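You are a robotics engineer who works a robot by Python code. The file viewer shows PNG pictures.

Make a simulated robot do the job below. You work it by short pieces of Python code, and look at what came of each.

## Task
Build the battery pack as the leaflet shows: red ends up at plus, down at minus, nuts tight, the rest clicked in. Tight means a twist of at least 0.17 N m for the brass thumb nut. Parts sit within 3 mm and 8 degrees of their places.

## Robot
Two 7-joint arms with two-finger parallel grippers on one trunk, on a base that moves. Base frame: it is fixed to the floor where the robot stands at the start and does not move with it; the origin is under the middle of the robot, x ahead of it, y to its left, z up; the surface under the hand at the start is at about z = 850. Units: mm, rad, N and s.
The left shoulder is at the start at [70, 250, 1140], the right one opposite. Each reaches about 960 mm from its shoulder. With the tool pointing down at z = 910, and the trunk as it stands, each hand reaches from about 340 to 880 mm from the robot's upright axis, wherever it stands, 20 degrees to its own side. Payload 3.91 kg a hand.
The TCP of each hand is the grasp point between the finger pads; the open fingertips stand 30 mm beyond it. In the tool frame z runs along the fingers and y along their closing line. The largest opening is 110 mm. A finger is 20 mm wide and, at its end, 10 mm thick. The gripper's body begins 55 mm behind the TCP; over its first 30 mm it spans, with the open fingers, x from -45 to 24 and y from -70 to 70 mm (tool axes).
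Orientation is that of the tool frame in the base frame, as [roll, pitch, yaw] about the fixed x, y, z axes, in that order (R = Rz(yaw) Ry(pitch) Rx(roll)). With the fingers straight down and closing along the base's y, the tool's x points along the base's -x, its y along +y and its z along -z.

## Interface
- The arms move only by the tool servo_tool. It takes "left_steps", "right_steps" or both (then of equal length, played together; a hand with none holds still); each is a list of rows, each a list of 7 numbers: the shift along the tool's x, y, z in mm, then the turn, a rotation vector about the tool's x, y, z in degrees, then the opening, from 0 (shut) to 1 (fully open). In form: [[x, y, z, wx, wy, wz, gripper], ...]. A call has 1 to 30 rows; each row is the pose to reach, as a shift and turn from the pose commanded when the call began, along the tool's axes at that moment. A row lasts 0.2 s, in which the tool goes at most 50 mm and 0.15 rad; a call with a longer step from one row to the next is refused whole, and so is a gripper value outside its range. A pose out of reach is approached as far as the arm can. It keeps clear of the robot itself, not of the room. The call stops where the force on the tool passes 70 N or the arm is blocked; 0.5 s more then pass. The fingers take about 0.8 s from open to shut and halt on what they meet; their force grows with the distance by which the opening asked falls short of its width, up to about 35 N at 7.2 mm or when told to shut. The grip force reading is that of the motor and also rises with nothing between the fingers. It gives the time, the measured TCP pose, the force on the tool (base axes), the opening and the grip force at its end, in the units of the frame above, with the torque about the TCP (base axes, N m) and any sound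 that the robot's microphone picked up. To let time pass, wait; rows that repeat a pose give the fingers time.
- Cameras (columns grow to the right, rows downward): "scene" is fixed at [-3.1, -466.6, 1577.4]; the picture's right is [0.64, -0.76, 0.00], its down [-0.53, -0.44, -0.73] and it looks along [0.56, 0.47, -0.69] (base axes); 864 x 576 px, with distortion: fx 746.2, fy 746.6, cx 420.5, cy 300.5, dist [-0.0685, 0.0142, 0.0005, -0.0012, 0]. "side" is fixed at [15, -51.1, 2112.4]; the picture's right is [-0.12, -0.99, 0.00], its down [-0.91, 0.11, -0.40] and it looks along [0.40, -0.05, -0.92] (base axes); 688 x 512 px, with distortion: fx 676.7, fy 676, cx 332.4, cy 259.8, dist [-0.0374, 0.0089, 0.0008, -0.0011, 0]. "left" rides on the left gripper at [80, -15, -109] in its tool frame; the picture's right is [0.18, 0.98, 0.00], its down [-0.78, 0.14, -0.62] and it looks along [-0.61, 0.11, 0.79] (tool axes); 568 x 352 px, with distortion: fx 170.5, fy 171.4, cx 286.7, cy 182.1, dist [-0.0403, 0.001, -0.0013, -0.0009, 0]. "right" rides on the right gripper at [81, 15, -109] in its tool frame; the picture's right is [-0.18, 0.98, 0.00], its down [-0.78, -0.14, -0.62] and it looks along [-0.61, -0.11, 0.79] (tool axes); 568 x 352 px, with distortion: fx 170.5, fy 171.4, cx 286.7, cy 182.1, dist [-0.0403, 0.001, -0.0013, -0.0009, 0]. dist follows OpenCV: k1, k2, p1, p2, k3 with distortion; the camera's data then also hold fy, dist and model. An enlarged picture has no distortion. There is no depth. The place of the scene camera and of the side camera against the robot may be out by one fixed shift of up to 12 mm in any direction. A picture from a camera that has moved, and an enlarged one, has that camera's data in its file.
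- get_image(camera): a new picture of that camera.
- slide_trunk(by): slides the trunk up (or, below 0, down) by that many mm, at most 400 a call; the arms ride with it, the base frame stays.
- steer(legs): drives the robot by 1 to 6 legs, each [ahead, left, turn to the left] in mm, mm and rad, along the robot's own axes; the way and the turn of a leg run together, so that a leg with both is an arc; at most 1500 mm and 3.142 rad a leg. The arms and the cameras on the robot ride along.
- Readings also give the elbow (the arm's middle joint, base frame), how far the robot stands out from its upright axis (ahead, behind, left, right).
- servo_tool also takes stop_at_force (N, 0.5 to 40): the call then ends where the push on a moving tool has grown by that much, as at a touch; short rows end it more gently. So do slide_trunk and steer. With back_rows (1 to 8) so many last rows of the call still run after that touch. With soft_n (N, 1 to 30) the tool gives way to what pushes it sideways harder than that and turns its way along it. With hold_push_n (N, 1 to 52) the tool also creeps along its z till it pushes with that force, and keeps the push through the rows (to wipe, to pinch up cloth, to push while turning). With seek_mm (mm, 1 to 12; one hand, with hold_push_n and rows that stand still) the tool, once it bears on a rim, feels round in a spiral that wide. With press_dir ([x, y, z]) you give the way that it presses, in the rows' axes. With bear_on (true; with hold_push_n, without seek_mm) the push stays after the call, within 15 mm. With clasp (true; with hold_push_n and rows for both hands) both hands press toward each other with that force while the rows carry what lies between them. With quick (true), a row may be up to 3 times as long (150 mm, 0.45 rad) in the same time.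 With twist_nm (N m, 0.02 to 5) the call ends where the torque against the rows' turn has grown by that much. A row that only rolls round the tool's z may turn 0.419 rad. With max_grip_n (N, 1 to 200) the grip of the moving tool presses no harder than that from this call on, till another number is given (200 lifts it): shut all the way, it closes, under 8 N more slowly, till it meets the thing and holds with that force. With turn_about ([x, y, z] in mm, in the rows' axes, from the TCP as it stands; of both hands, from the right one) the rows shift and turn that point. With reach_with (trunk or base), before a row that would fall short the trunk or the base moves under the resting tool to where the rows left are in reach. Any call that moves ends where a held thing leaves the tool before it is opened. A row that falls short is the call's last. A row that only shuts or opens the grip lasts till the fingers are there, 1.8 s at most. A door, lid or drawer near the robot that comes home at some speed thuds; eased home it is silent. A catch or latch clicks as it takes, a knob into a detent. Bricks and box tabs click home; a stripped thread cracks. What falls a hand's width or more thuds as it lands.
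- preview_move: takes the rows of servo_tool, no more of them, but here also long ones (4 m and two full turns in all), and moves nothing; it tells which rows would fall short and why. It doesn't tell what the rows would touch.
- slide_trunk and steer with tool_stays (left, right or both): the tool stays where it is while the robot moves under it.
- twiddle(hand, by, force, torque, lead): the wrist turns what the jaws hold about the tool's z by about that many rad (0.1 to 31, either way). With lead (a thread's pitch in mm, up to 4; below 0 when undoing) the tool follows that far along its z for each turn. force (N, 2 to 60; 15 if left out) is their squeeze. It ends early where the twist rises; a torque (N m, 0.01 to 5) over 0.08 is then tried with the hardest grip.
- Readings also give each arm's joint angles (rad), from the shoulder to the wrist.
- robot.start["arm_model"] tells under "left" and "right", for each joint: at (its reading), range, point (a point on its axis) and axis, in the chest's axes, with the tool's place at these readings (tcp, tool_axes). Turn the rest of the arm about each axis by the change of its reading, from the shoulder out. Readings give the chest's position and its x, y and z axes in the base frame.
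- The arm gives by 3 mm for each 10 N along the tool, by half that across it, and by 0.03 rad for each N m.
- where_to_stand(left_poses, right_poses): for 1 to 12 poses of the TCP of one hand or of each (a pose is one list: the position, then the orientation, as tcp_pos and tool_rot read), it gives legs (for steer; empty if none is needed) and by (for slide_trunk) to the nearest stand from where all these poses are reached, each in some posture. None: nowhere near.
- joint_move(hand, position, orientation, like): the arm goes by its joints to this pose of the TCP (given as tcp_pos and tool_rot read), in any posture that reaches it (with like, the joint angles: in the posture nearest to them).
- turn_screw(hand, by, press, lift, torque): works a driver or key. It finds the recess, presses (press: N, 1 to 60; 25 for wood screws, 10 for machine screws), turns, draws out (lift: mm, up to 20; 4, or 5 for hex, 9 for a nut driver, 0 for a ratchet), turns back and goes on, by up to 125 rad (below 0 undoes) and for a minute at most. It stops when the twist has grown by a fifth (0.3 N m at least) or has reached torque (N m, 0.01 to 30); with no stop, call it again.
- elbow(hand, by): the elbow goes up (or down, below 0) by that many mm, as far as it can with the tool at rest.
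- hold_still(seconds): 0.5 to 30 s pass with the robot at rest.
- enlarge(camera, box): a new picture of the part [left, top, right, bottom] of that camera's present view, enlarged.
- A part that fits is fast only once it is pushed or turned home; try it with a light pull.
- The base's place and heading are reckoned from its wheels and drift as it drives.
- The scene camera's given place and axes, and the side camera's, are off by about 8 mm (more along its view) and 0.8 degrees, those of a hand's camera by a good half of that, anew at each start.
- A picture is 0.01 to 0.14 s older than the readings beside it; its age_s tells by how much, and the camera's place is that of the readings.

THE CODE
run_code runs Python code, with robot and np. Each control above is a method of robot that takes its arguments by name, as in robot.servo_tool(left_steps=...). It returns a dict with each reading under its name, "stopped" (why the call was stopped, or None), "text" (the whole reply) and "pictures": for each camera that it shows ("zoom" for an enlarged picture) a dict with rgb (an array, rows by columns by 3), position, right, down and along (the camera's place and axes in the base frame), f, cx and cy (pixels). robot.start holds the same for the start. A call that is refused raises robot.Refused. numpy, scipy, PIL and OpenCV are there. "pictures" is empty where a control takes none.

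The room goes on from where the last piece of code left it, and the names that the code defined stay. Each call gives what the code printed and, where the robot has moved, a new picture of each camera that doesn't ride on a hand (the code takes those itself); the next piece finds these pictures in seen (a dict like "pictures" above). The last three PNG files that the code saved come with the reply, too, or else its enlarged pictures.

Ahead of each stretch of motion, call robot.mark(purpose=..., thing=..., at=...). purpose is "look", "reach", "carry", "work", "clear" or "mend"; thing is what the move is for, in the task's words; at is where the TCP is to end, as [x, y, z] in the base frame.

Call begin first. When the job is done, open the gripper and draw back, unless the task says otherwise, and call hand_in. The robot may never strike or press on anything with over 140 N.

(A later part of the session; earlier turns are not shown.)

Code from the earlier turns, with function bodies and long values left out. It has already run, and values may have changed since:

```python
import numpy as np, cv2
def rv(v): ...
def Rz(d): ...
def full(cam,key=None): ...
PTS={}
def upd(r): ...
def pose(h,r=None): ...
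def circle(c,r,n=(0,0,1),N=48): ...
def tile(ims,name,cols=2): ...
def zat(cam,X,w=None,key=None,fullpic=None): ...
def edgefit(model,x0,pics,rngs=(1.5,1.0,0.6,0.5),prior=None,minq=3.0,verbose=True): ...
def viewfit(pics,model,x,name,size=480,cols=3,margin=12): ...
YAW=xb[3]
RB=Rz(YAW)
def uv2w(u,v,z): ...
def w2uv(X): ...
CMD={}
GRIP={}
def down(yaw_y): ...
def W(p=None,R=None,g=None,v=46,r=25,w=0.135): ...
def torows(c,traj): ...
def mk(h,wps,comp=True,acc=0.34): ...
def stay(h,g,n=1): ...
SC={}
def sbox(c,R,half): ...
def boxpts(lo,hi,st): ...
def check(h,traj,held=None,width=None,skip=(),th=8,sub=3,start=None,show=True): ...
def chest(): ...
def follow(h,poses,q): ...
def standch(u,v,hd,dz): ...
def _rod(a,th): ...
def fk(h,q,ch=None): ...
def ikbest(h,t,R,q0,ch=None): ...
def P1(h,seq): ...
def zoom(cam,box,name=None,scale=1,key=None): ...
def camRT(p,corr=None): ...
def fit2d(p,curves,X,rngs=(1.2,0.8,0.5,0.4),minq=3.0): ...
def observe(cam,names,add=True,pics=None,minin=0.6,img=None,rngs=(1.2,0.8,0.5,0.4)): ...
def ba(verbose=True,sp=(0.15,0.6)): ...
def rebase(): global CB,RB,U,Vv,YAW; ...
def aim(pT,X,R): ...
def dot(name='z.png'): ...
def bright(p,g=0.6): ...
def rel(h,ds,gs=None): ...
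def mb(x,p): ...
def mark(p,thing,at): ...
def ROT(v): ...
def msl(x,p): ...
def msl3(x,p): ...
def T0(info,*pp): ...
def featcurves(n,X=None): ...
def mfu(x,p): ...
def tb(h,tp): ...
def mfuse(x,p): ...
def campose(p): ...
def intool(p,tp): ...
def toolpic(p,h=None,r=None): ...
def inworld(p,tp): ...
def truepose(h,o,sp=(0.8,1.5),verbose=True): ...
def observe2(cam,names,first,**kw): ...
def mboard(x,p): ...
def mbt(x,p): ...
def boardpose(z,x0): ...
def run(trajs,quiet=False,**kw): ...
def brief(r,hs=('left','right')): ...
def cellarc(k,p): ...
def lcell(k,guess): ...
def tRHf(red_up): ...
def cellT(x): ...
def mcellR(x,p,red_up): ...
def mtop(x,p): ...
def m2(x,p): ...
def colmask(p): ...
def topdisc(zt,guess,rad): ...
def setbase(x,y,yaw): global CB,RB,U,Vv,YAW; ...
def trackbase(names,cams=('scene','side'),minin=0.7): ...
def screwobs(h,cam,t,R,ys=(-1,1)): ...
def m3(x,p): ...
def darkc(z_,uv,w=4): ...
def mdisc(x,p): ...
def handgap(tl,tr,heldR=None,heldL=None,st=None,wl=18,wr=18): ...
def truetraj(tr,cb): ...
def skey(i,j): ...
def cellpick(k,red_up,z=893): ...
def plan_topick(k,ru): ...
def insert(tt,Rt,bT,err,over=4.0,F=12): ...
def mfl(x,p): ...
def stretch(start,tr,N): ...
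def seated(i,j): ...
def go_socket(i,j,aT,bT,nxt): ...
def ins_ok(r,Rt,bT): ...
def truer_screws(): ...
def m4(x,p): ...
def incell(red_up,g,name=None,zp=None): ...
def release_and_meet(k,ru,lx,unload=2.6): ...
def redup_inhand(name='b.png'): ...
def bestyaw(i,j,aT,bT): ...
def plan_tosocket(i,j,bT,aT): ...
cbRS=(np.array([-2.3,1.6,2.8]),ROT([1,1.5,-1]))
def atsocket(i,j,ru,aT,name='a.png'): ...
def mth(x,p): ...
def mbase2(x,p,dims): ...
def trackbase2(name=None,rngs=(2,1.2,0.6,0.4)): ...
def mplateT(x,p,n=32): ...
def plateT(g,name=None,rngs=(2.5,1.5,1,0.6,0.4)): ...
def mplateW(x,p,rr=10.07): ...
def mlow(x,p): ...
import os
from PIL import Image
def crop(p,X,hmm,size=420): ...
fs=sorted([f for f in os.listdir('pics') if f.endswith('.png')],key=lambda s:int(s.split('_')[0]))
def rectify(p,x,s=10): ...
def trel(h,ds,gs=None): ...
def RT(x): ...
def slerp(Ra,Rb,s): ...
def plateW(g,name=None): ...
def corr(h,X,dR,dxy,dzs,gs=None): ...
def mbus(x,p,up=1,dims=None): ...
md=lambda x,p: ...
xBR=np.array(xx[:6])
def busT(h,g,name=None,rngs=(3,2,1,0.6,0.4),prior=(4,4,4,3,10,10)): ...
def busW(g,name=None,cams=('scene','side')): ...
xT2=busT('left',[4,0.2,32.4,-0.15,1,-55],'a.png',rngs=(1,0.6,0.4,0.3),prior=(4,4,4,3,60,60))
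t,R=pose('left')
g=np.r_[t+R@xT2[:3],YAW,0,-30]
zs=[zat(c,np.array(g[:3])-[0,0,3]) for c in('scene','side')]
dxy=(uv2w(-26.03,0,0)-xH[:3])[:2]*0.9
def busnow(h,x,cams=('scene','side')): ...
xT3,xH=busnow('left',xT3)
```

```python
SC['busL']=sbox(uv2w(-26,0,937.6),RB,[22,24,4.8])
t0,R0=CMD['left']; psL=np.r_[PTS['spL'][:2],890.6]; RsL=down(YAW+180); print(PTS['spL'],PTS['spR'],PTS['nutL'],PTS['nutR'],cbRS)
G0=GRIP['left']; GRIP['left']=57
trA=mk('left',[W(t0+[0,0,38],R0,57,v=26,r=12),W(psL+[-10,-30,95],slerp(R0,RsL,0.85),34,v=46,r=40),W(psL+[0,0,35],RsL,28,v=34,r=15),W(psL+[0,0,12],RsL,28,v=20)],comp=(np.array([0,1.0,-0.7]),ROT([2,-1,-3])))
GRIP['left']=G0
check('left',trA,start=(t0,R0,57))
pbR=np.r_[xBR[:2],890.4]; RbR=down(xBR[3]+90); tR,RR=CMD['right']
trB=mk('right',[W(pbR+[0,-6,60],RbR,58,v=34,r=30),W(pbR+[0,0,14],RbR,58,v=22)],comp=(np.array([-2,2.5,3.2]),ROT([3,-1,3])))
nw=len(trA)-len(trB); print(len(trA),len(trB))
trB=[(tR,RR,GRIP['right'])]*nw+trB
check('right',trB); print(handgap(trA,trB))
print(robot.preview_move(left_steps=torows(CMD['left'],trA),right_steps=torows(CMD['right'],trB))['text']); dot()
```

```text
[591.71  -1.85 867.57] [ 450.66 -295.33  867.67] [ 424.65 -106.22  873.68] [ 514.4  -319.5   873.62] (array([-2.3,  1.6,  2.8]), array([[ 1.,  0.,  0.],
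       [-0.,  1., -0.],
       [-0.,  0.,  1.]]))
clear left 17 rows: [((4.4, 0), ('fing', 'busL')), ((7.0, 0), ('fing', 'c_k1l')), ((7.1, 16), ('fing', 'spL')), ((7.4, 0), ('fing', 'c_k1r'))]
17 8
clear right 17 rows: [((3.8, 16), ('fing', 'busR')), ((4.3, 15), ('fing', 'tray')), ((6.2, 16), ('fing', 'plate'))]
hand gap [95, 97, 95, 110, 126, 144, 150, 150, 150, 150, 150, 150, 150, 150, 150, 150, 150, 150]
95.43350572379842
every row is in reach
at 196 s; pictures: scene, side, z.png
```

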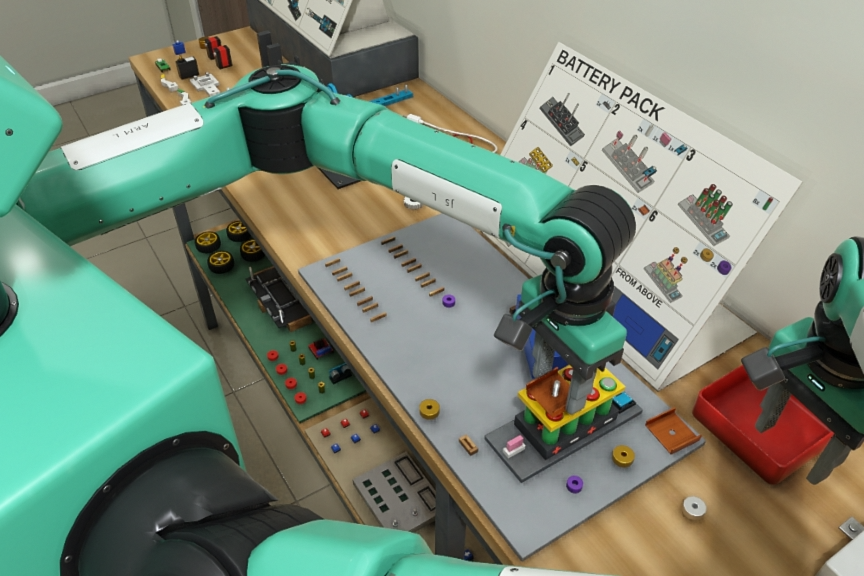

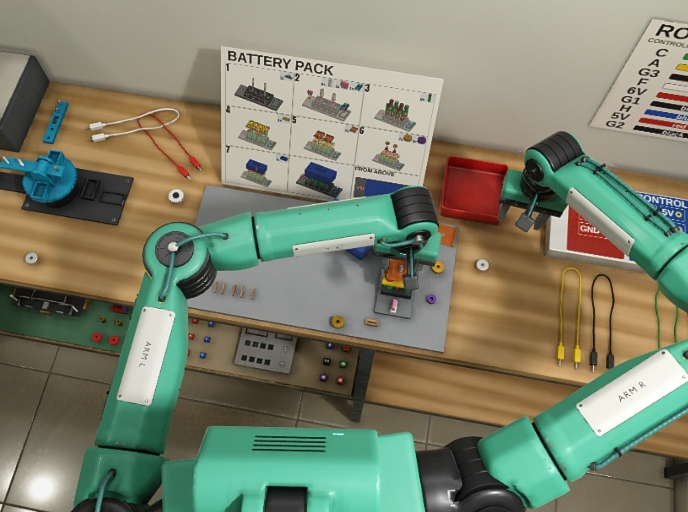

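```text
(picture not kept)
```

```python
mark('clear','bus bar',t0); r=run({'left':stay('left',57,1)},quiet=True); print(r['stopped'],r['left_opening'])
if r['left_opening']>53:
    mark('reach','second bus bar',pbR)
    r=run({'left':trA,'right':trB})
    if not r['stopped']:
        t,R=pose('right'); g=np.r_[(xBR[:3]-t)@R,0,0,0]; print(g); xT=busT('right',g,'a.png')
        x1=busW(np.r_[uv2w(-26.03,0,934.4),YAW,0,0],'b.png',cams=('side',))
```

```text
None 57.4
left t [593.1  -2.7 904.6] bias [1.39 0.15 1.3 ] [ 3.7  1.2 -4.5] F [0.1, 0.0, -0.2] T [0.0, 0.0, -0.03] op 28.1 gf 0.1 q [ 1.6  0.3 -1.7  1.6 -1.6  1.5 -0.6]
right t [ 587.1 -346.   905.1] bias [-2.88  2.43  3.9 ] [ 6.7 -1.5  8.2] F [-0.2, 0.0, 0.0] T [-0.05, -0.01, 0.02] op 58.0 gf 0.0 q [-1.   2.3  0.6  1.8  1.9 -1.   1.1]
t=200.2 []
[-0.83  0.24 43.46  0.    0.    0.  ]
fit [ 0.2  -0.49 41.83  0.51  5.35 14.9 ] n 132 med px 0.25 inl 0.98
fit [ 488.91 -232.71  936.49  -18.25    7.83    8.43] n 131 med px 0.54 inl 0.99
uv [-27.03   0.7  936.49] dyaw -0.39
at 200 s; pictures: scene, side, a.png, b.png
```

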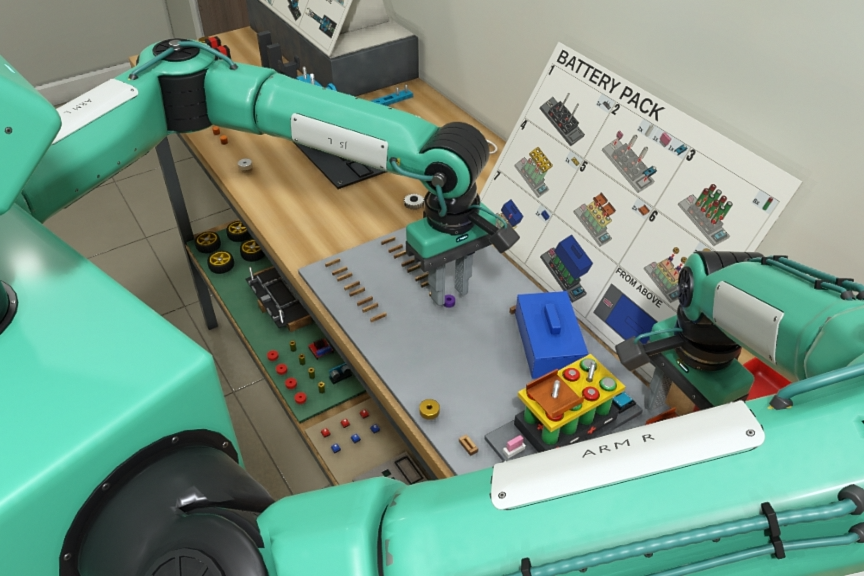

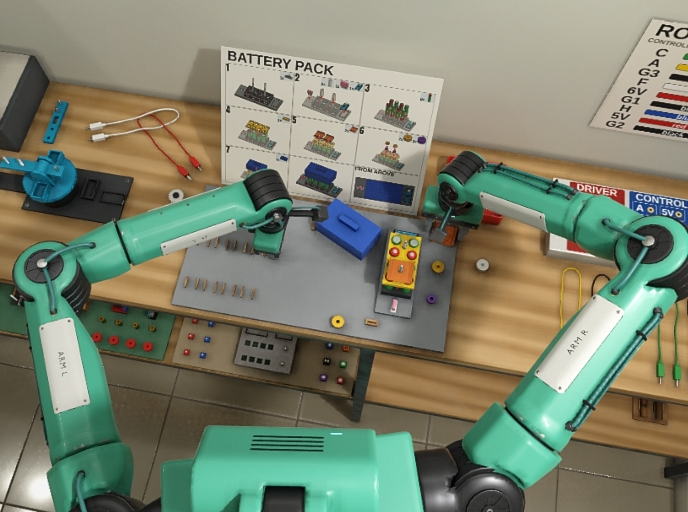

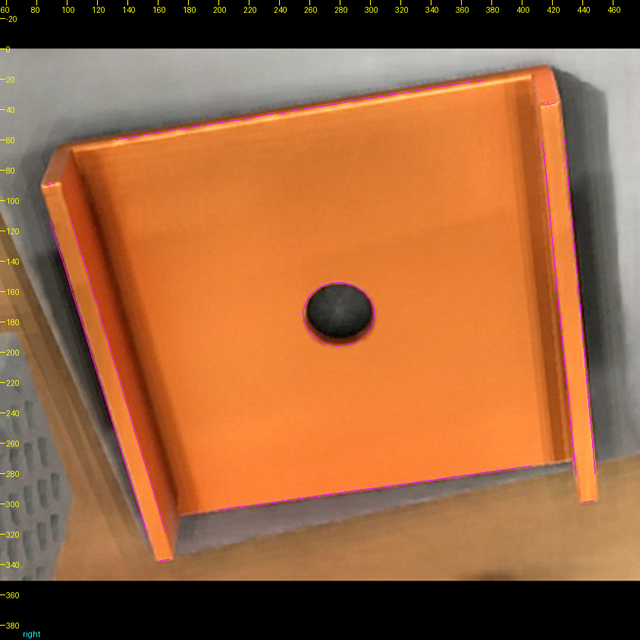

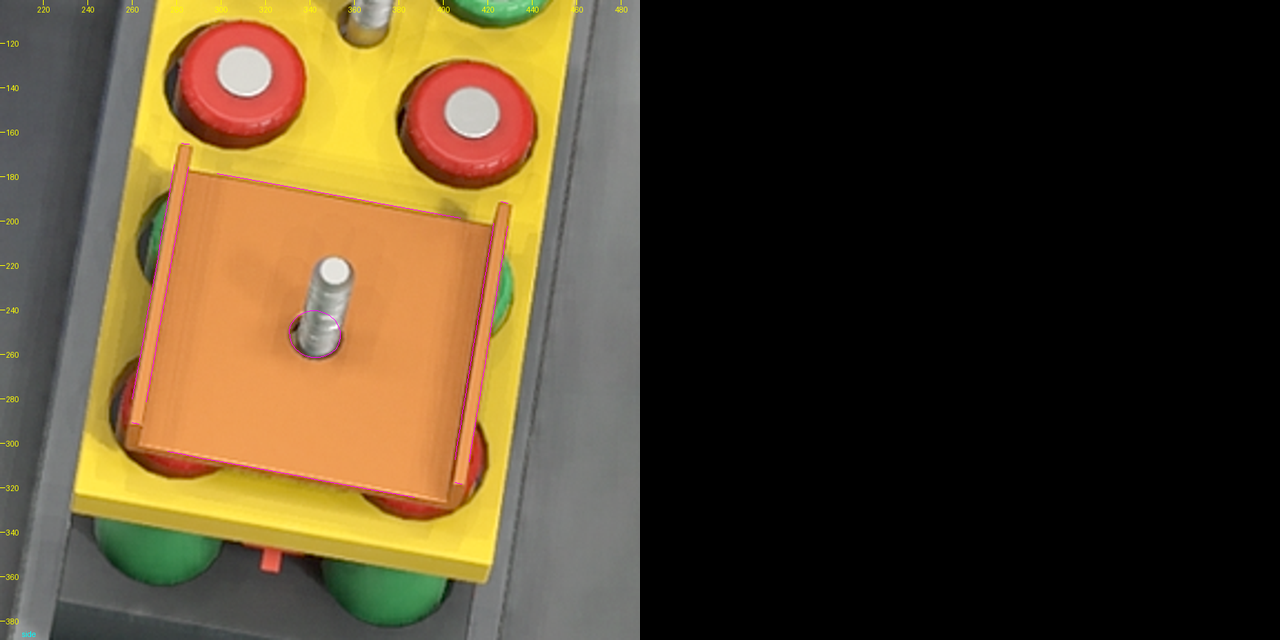

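```python
x1=busW(np.r_[uv2w(-26.3,0.5,934.6),YAW,0,0]); trackbase2()
t,R=CMD['right']; tr=[(a,b@Rz(0.4*min(1,(i+1)/2)),g) for i,(a,b,g) in enumerate(trel('right',[[0.1,-0.4,5],[0.2,-0.5,11],[0.2,-0.5,13.8],[0.2,-0.5,13.8],[0.2,-0.5,13.8]],[58,58,58,0,0]))]
r=run({'right':tr},max_grip_n=16)
if not r['stopped']:
    xT=busT('right',[0,0,28.2,0,5,14],'a.png')
```

```text
fit [ 489.74 -233.09  934.56  -18.09    4.53    9.08] n 261 med px 0.45 inl 0.99
uv [-26.13   0.6  934.56] dyaw -0.23
fit [ 514.44 -241.63  -17.85] n 181 med px 0.33 inl 0.99
base moved [0.01 0.04 0.01]
right t [ 587.4 -343.8  889.3] bias [-2.19  5.06  1.9 ] [ 2.5 -0.8  5.2] F [0.9, -1.5, 1.2] T [-0.05, 0.03, 0.02] op 48.0 gf 14.3 q [-1.   2.4  0.6  1.8  1.9 -1.   1.1]
t=202.2 []
fit [-0.32  0.   29.    0.03 -1.96  9.36] n 130 med px 0.37 inl 0.88
at 202 s; pictures: scene, side, a.png
```

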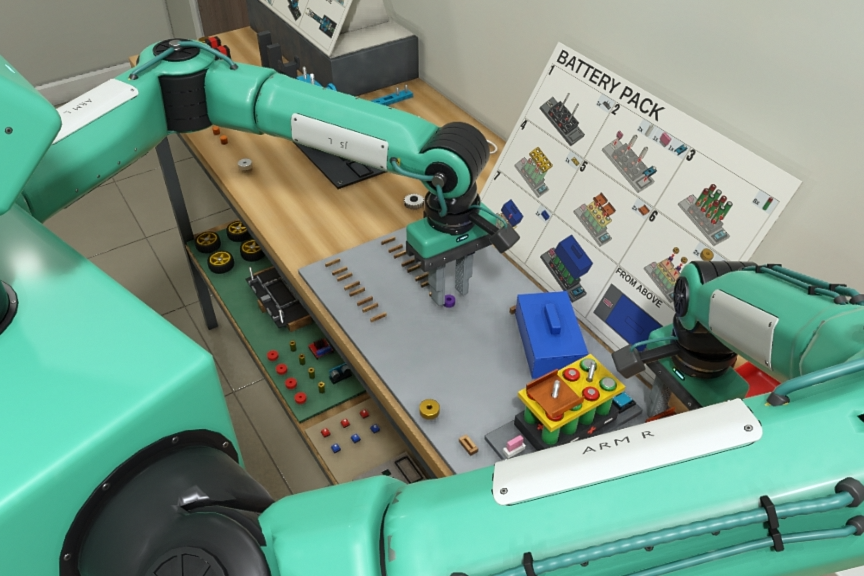

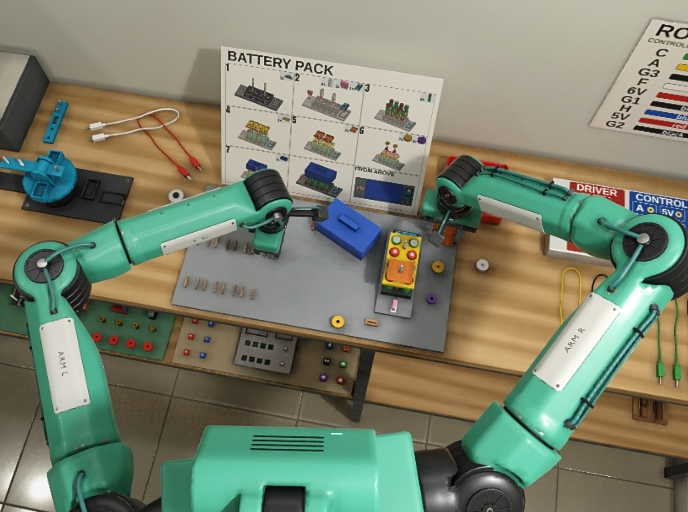

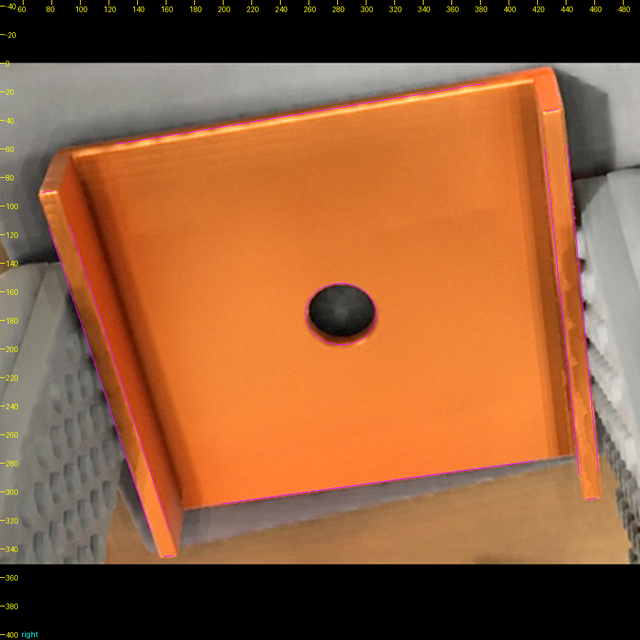

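```python
mark('carry','second bus bar',uv2w(26,0,964))
r=run({'right':rel('right',[[0,0,2],[0,0,6],[0,0,13]])})
if not r['stopped']:
    xT2=busT('right',xT,'a.png',prior=(4,4,4,3,40,40))
```

```text
right t [ 587.7 -343.4  903.4] bias [-1.89  5.46  3.  ] [5.3 0.2 5.2] F [0.2, -0.7, -0.5] T [0.0, 0.03, -0.03] op 48.0 gf 14.5 q [-1.   2.3  0.6  1.8  1.9 -1.   1.1]
t=203.3 []
fit [-0.6  -0.06 29.26 -0.02  3.99 13.62] n 125 med px 0.38 inl 0.89
at 203 s; pictures: scene, side, a.png
```

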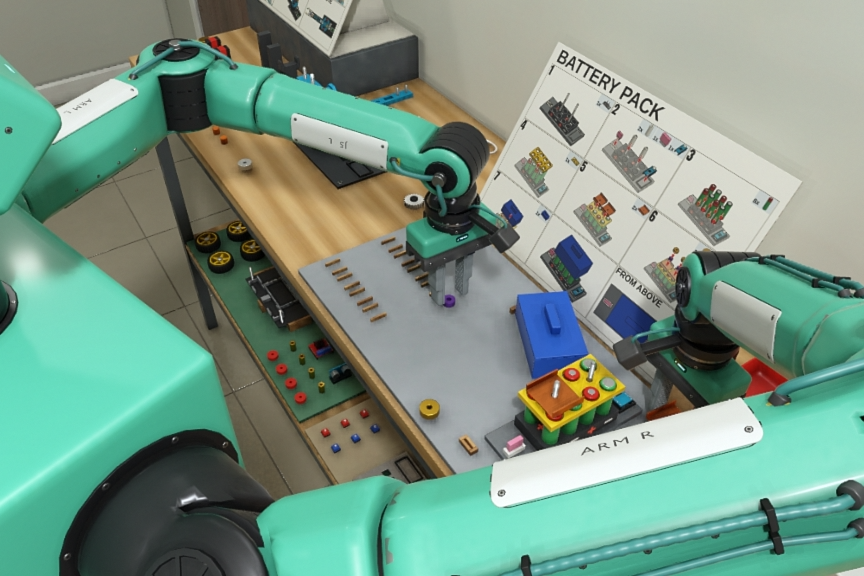

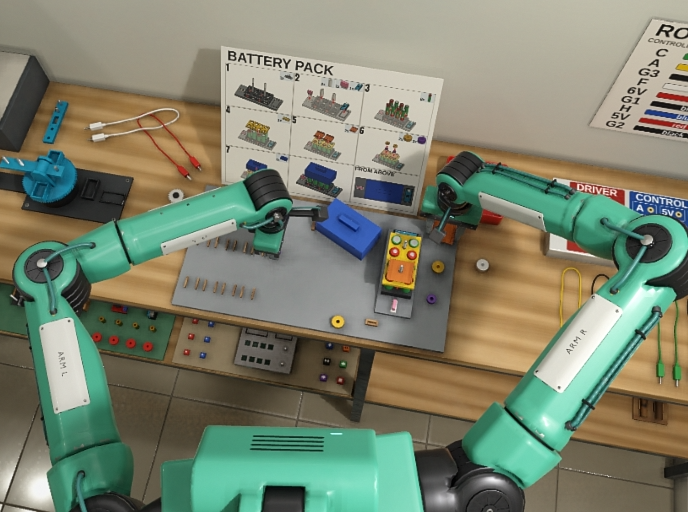

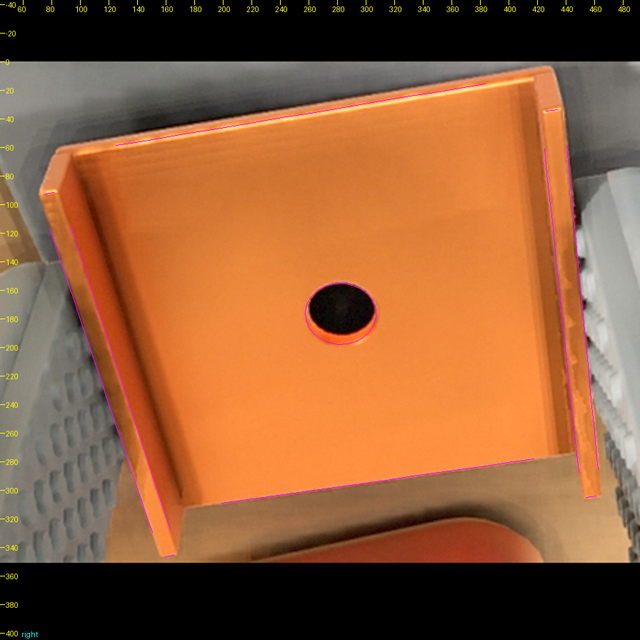

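```python
SC.pop('busR',None); xT=xT2
RpT=Rz(xT[3]); Rh=down(YAW+90)@RpT.T
ph=aim(xT[:3],uv2w(26.03,0,964.4),Rh); t0,R0=CMD['right']
held=boxpts([-22,-24,-8],[22,24,1.6],3)@RpT.T+xT[:3]
cbR=(np.array([-2.2,3.0,3.0]),ROT([4,-1,5]))
trB=mk('right',[W(np.r_[t0[:2]*0.85+ph[:2]*0.15,1000],slerp(R0,Rh,0.4),None,v=30,r=30),W(ph+[0,0,12],Rh,None,v=30,r=10),W(ph,Rh,None,v=10)],comp=cbR)
print(len(trB)); check('right',truetraj(trB,cbR),held=held,width=48)
```

```text
9
clear right 9 rows: [((-9.3, 0), ('held', 'tray')), ((4.9, 8), ('held', 'stud2')), ((5.6, 0), ('fing', 'tray'))]
at 203 s; pictures: none, as the robot has not moved
```

```python
print(SC['tray'],w2uv(SC['tray'][1]))
p=full('right'); z=zat('right',np.array([630,-380,885.]),260,fullpic=p)
tile([Image.fromarray(bright(p)['rgb']),Image.fromarray(bright(z)['rgb'])],'a.png',2)
ps=seen['scene']; print(ps.keys())
im=Image.open('pics/'+[f for f in fs if 'scene' in f][-1]).convert('RGB'); im.crop((620,330,864,520)).resize((976,760),Image.LANCZOS).save('b.png')
im=Image.open('pics/'+[f for f in fs if 'side' in f][-1]).convert('RGB'); im.crop((400,140,540,260)).resize((840,720),Image.LANCZOS).save('c.png')
```

```text
('b', array([ 643.3 , -417.71,  866.6 ]), array([[ 0.95,  0.3 ,  0.  ],
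       [-0.3 ,  0.95, -0.  ],
       [-0.  ,  0.  ,  1.  ]]), array([60., 60., 16.])) [ 176.63 -128.11  866.6 ]
dict_keys(['position', 'right', 'down', 'along', 'f', 'cx', 'cy', 'fy', 'dist', 'model', 'age_s', 'rgb'])
at 203 s; pictures: a.png, b.png, c.png
```

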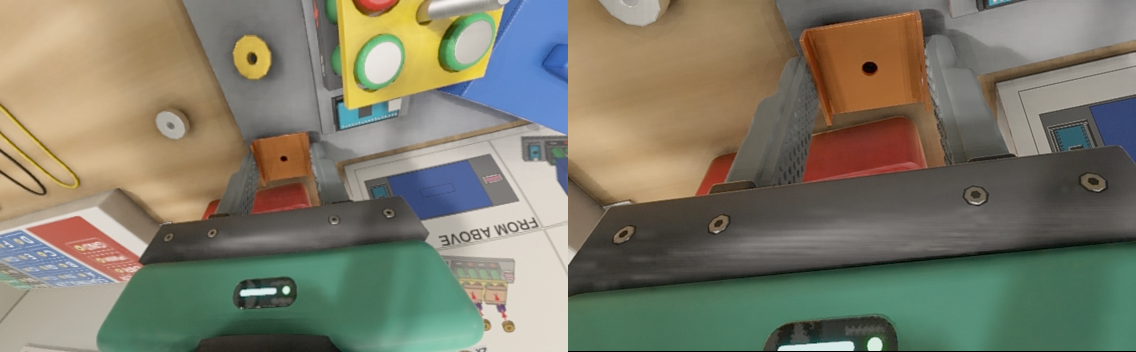

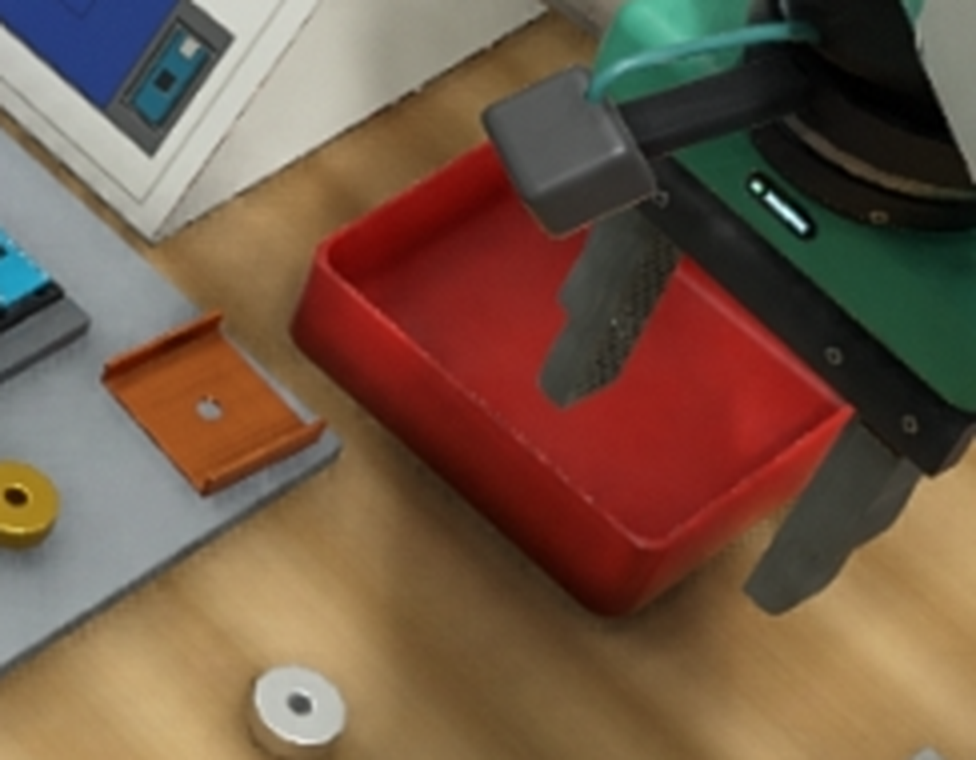

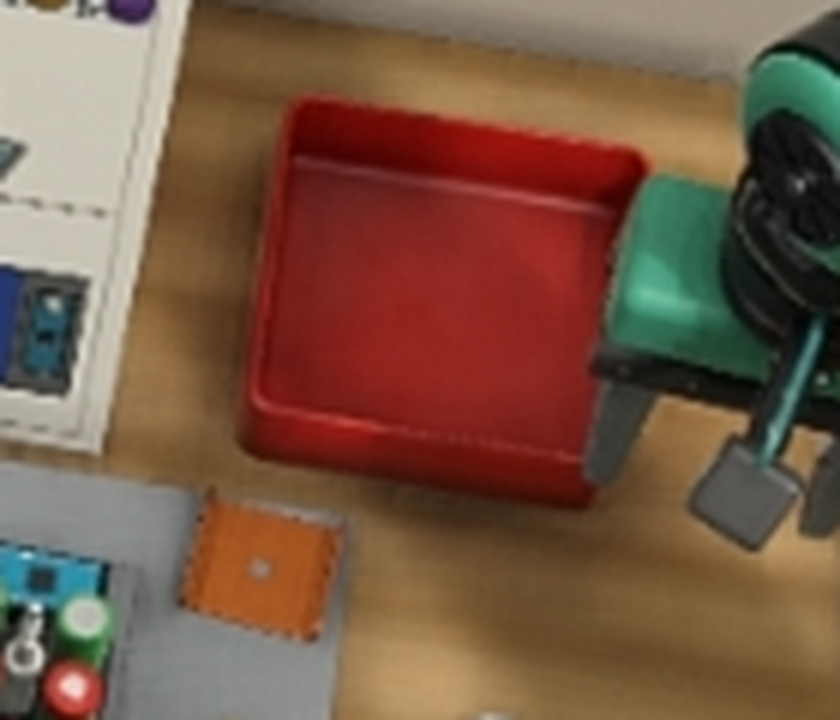

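```python
SC['tray']=sbox(uv2w(200,-140,870),RB,[60,65,20])
r=run({'right':trB})
def busnow(h,x,cams=('scene','side'),g=None):
    xt=busT(h,x,'a.png',rngs=(2.5,1.5,1,0.6,0.4,0.3),prior=(4,4,4,3,60,60))
    t,R=pose(h); g=np.r_[t+R@xt[:3],YAW,0,0] if g is None else g
    zs=[zat(c,np.array(g[:3])-[0,0,3]) for c in cams]
    xh=edgefit(mbus,list(g),zs,rngs=(2.5,2,1.5,1,0.6,0.4),prior=[3,3,3,2,20,20]); viewfit(zs,mbus,xh,'b.png',640,2,margin=60); print(w2uv(xh[:3]),xh[3]-YAW,'reading says',w2uv(t+R@xt[:3]))
    return xt,xh
if not r['stopped']: xT3,xH=busnow('right',xT)
```

```text
right t [ 538.4 -246.7  996.7] bias [-2.46  5.66  6.04] [ 3.4 -0.8  0.3] F [0.0, -0.1, -0.1] T [-0.04, 0.05, -0.01] op 48.0 gf 14.7 q [-0.8  2.4  0.7  2.   2.  -1.1  1.2]
t=205.4 []
fit [-0.52 -0.02 29.17 -0.03 -1.65 20.76] n 127 med px 0.27 inl 0.96
fit [ 539.14 -248.18  967.14  -17.82    1.36    4.77] n 191 med px 0.28 inl 0.96
[ 25.52   1.33 967.14] 0.024860625683860604 reading says [ 24.89   2.47 967.53]
at 205 s; pictures: scene, side, a.png, b.png
```

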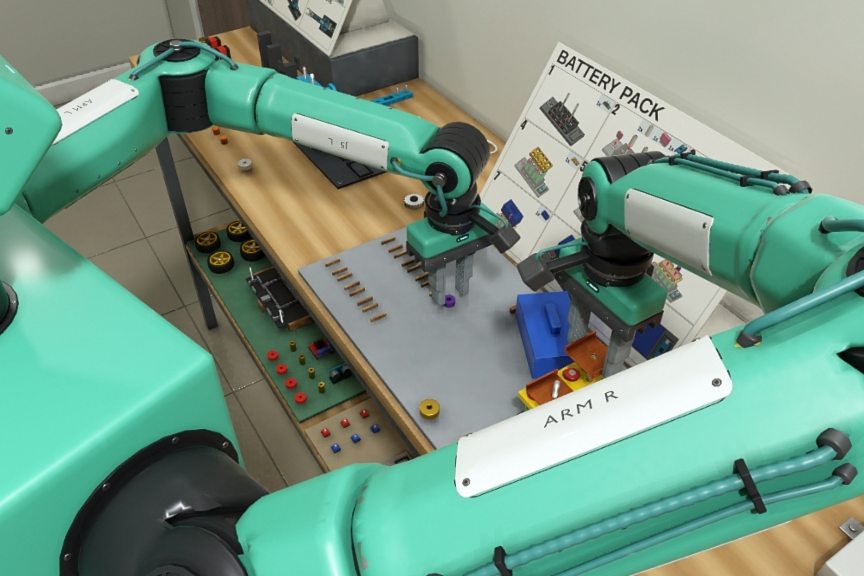

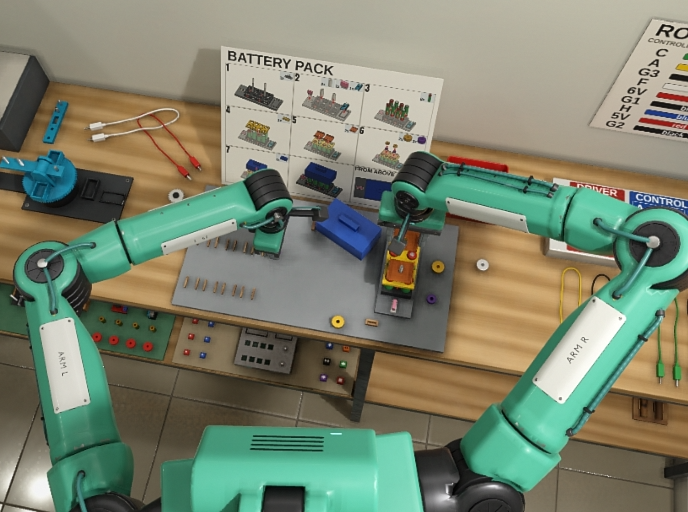

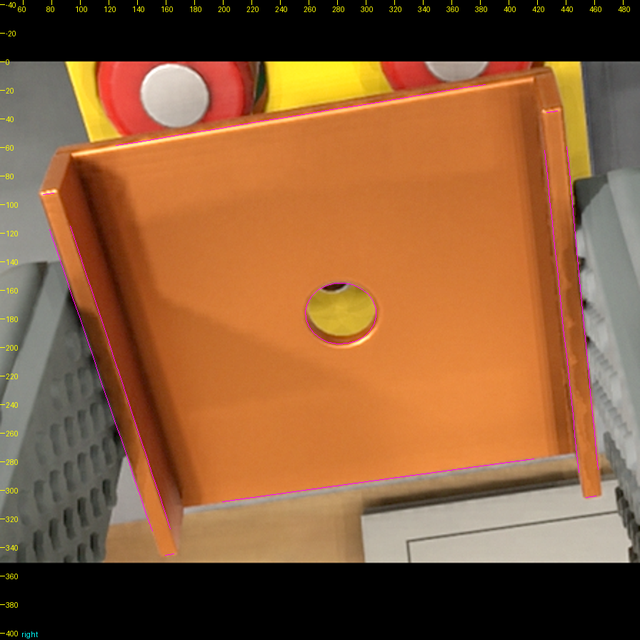

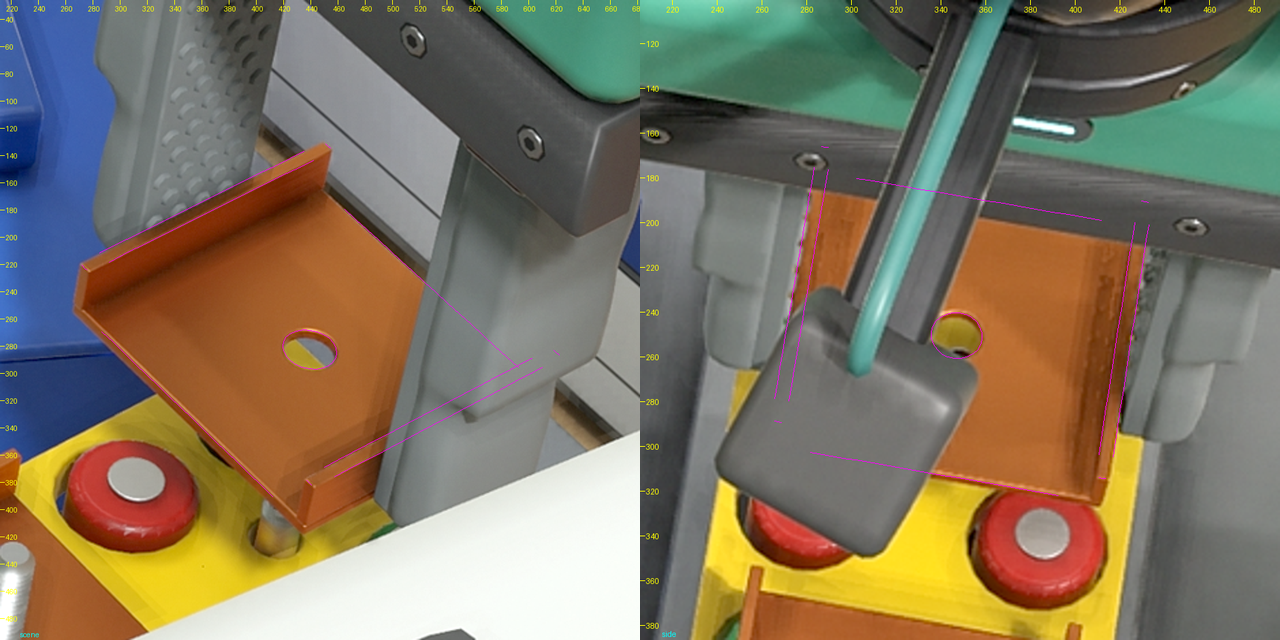

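```python
dxy=(uv2w(26.03,0,0)-xH[:3])[:2]*0.9
r=run({'right':corr('right',xH[:3],Rz(0),dxy,[-2.5,-5.2])},stop_at_force=2.5)
xT3,xH=busnow('right',xT3); os.remove('a.png')
```

```text
right t [ 538.4 -248.4  990.2] bias [-2.53  5.24  4.74] [ 3.4 -0.8  0.3] F [0.2, 0.6, -0.1] T [0.0, 0.02, -0.01] op 48.0 gf 14.6 q [-0.8  2.4  0.7  2.   2.  -1.1  1.2]
t=206.1 []
fit [ -0.56  -0.04  29.28  -0.42 -12.96  17.37] n 130 med px 0.33 inl 0.95
fit [ 539.12 -249.08  960.55  -17.81    3.2     8.07] n 185 med px 0.31 inl 0.96
[ 25.78   0.47 960.55] 0.0353920997230972 reading says [ 25.45   0.84 960.92]
at 206 s; pictures: scene, side, b.png
```

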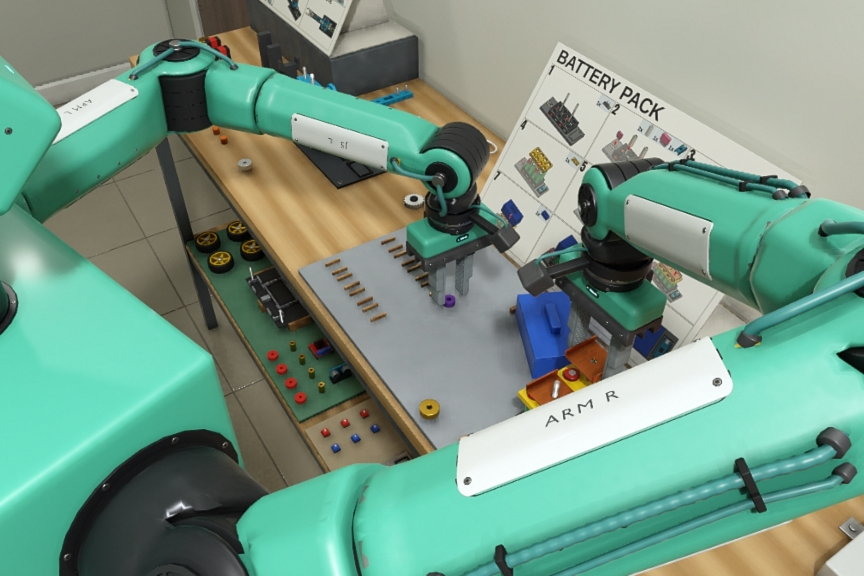

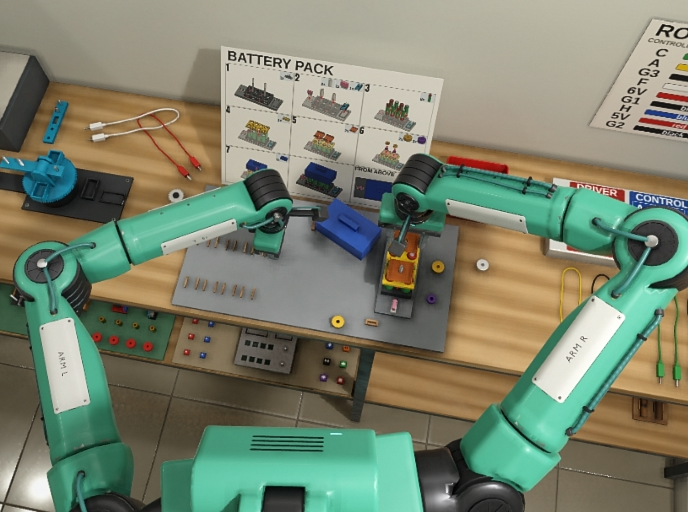

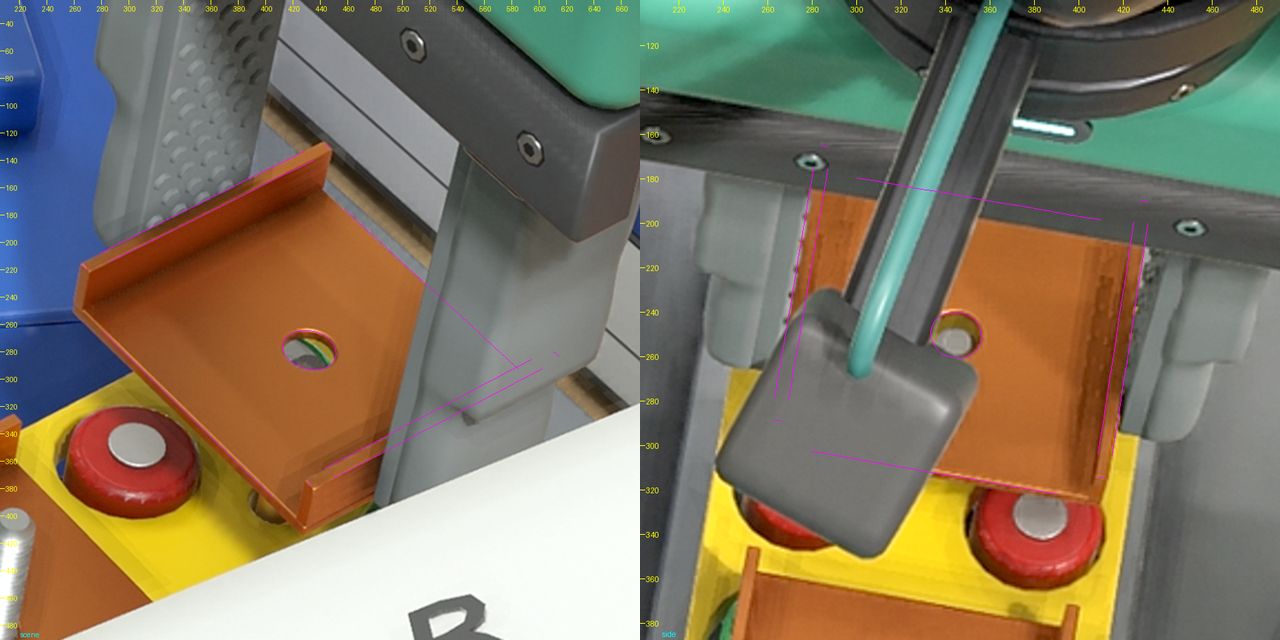

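```python
dxy=(uv2w(26.03,0,0)-xH[:3])[:2]*0.9
r=run({'right':corr('right',xH[:3],Rz(0),dxy,[-1.5,-5,-10,-15,-20,-23.5,-25.5,-27])},stop_at_force=3.5)
xT3,xH=busnow('right',xT3,cams=('side',))
```

```text
right t [ 538.6 -247.7  963.2] bias [-2.41  6.41  5.1 ] [ 3.4 -0.8  0.3] F [0.4, 0.8, 1.2] T [0.01, -0.01, -0.03] op 48.0 gf 14.5 q [-0.9  2.4  0.7  2.   2.  -1.1  1.2]
t=208.5 ["stopped in row 8 (right hand): the force on the tool changed by as much as was asked; the commanded pose now lies on the row's line, as far along as the tool got"]
fit [ -0.77   0.04  28.96  -0.48 -19.2  -15.56] n 116 med px 0.34 inl 0.96
fit [ 519.81 -240.69  978.17  -18.28    4.39   76.28] n 80 med px 0.52 inl 0.91
[  4.83   2.54 978.17] -0.4303852566225963 reading says [ 25.63   1.65 934.24]
at 208 s; pictures: scene, side, a.png, b.png
```

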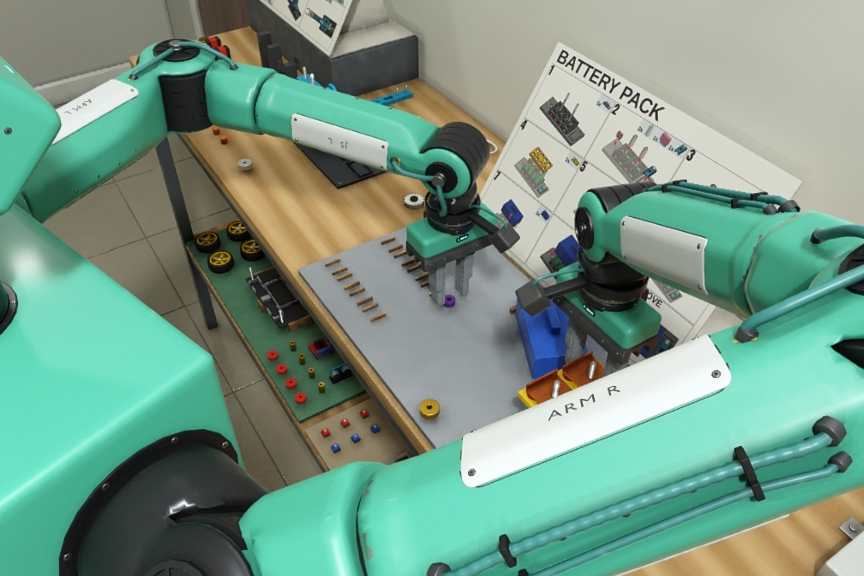

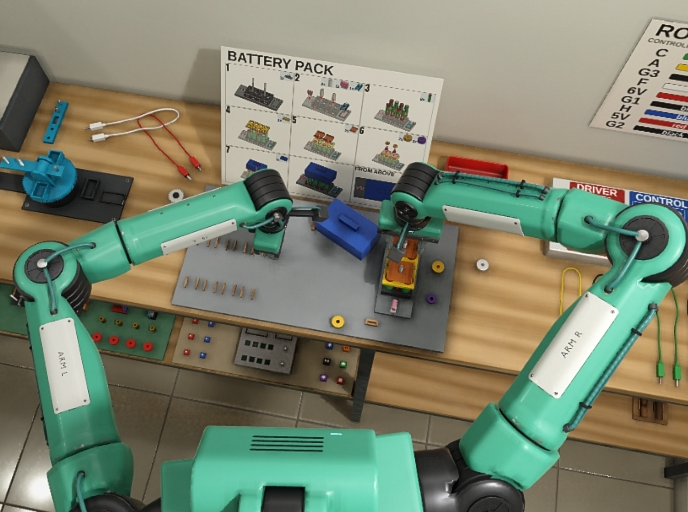

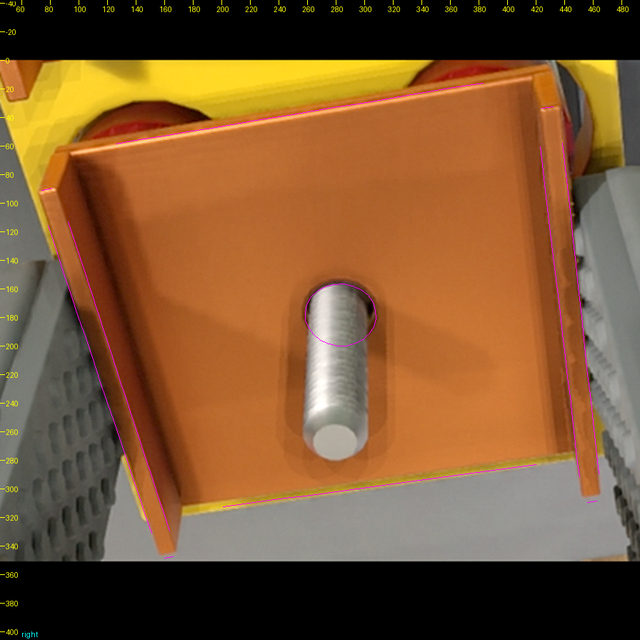

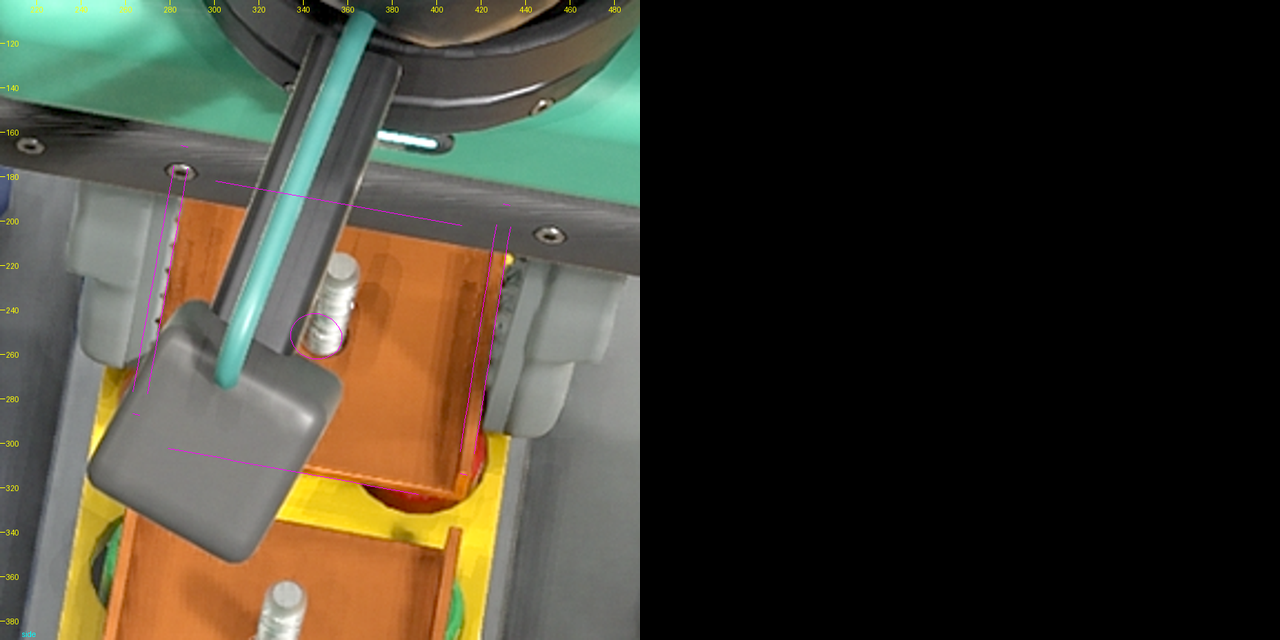

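```python
SC['busR']=sbox(uv2w(26,0,937.6),RB,[22,24,4.8])
t0,R0=CMD['right']; psR=np.r_[PTS['spR'][:2],890.6]; RsR=down(YAW+180)
cbR=(np.array([-2.0,5.0,4.3]),ROT([3,-1,2]))
G0=GRIP['right']; GRIP['right']=57
tt=t0+cbR[0]
trB=mk('right',[W(tt+[0,0,38],R0,57,v=26,r=12),W(psR+[6,-8,100],slerp(R0,RsR,0.8),34,v=46,r=30),W(psR+[0,0,40],RsR,28,v=34,r=15),W(psR+[0,0,12],RsR,28,v=20)],comp=cbR)
GRIP['right']=G0
print(len(trB)); check('right',truetraj(trB,cbR),start=(tt,R0,57))
print(handgap([(CMD['left'][0],CMD['left'][1],28)]*len(trB),trB))
print(robot.preview_move(right_steps=torows(CMD['right'],trB))['text']); dot()
```

```text
17
clear right 17 rows: [((2.9, 0), ('fing', 'c_k2r')), ((3.2, 0), ('fing', 'c_k3r')), ((3.4, 0), ('fing', 'c_k2l')), ((3.4, 0), ('fing', 'c_k3l')), ((4.1, 0), ('fing', 'busR')), ((7.1, 16), ('fing', 'spR')), ((7.7, 0), ('fing', 'yellow'))]
hand gap [80, 80, 82, 89, 93, 94, 98, 105, 115, 129, 144, 150, 150, 150, 150, 150, 150, 150]
79.73940667469276
every row is in reach
at 208 s; pictures: scene, side, z.png
```

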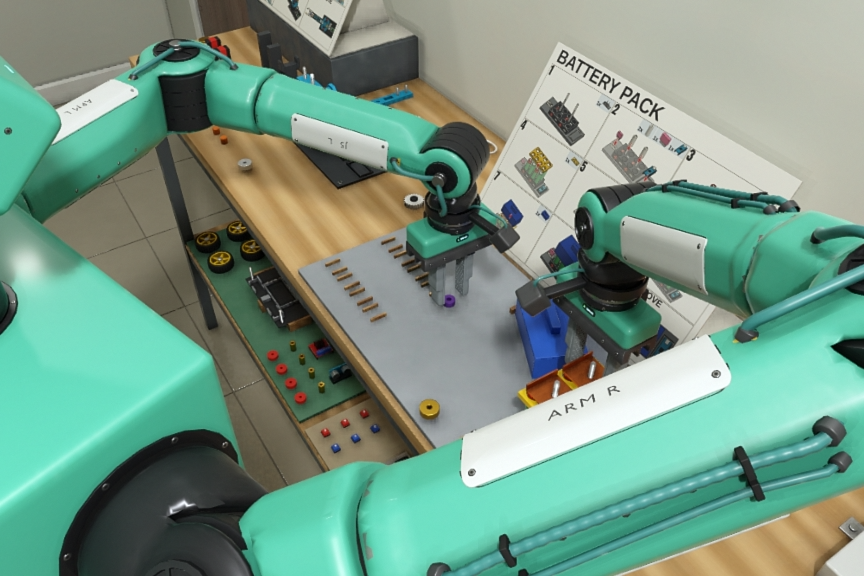

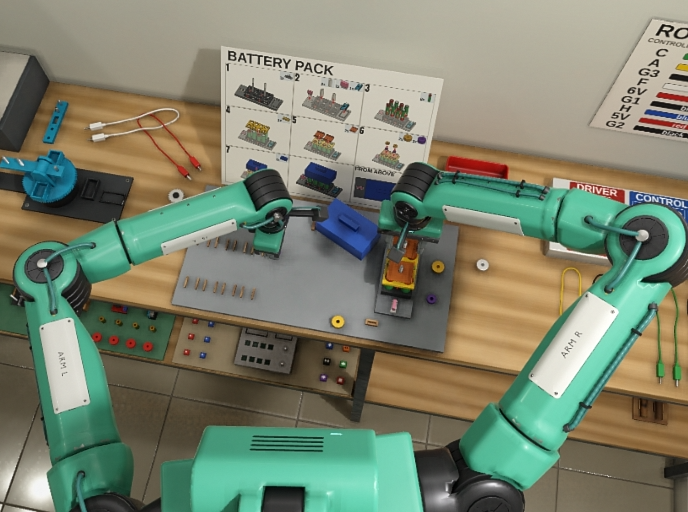

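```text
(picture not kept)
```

```python
def mspc(x,p,r1=3.4,r2=9.0):
    c=np.array(x[:3]); n=rv(np.array([x[3],x[4],0])/1000)[:,2]
    return [circle(c,r1,n,N=24),circle(c,r2,n,N=48)]
def ringT(h,g,model,name='a.png',prior=(3,3,0.5,5,5),rngs=(2.5,1.5,1,0.6,0.4),w=50):
    fp=full(h); t,R=campose(fp); z=[toolpic(zat(h,t+R@np.array(g[:3]),w,fullpic=fp))]
    x=edgefit(model,list(g),z,rngs=rngs,prior=list(prior))
    if name: viewfit(z,model,x,name,560,1,margin=60)
    return x
mark('clear','second bus bar',tt); r=run({'right':stay('right',57,1)},quiet=True); print(r['stopped'],r['right_opening'])
if r['right_opening']>53:
    mark('reach','spacer',psR)
    r=run({'right':trB})
    if not r['stopped']:
        t,R=pose('right'); g=np.r_[(PTS['spR']-t)@R,0,0]; print(g); xS=ringT('right',g,mspc,prior=(3,3,2,3,3))
        x2=busW(np.r_[uv2w(26,0.5,934.5),YAW,0,0],'b.png')
```

```text
None 57.0
right t [ 450.2 -295.8  904.4] bias [-2.46  4.53  6.1 ] [ 3.2 -0.4  4.3] F [-0.1, 0.2, 0.1] T [0.03, 0.0, -0.01] op 27.7 gf 0.1 q [-0.9  2.2  0.6  2.2  1.7 -1.1 -0.2]
t=213.3 []
[-0.59 -0.31 36.73  0.    0.  ]
fit [-0.78  0.05 35.62  0.28 -2.28] n 74 med px 0.53 inl 0.89
fit [ 539.65 -249.43  933.55  -17.86    1.21   22.25] n 166 med px 0.39 inl 0.96
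uv [ 26.39   0.3  933.55] dyaw -0.01
at 213 s; pictures: scene, side, a.png, b.png
```

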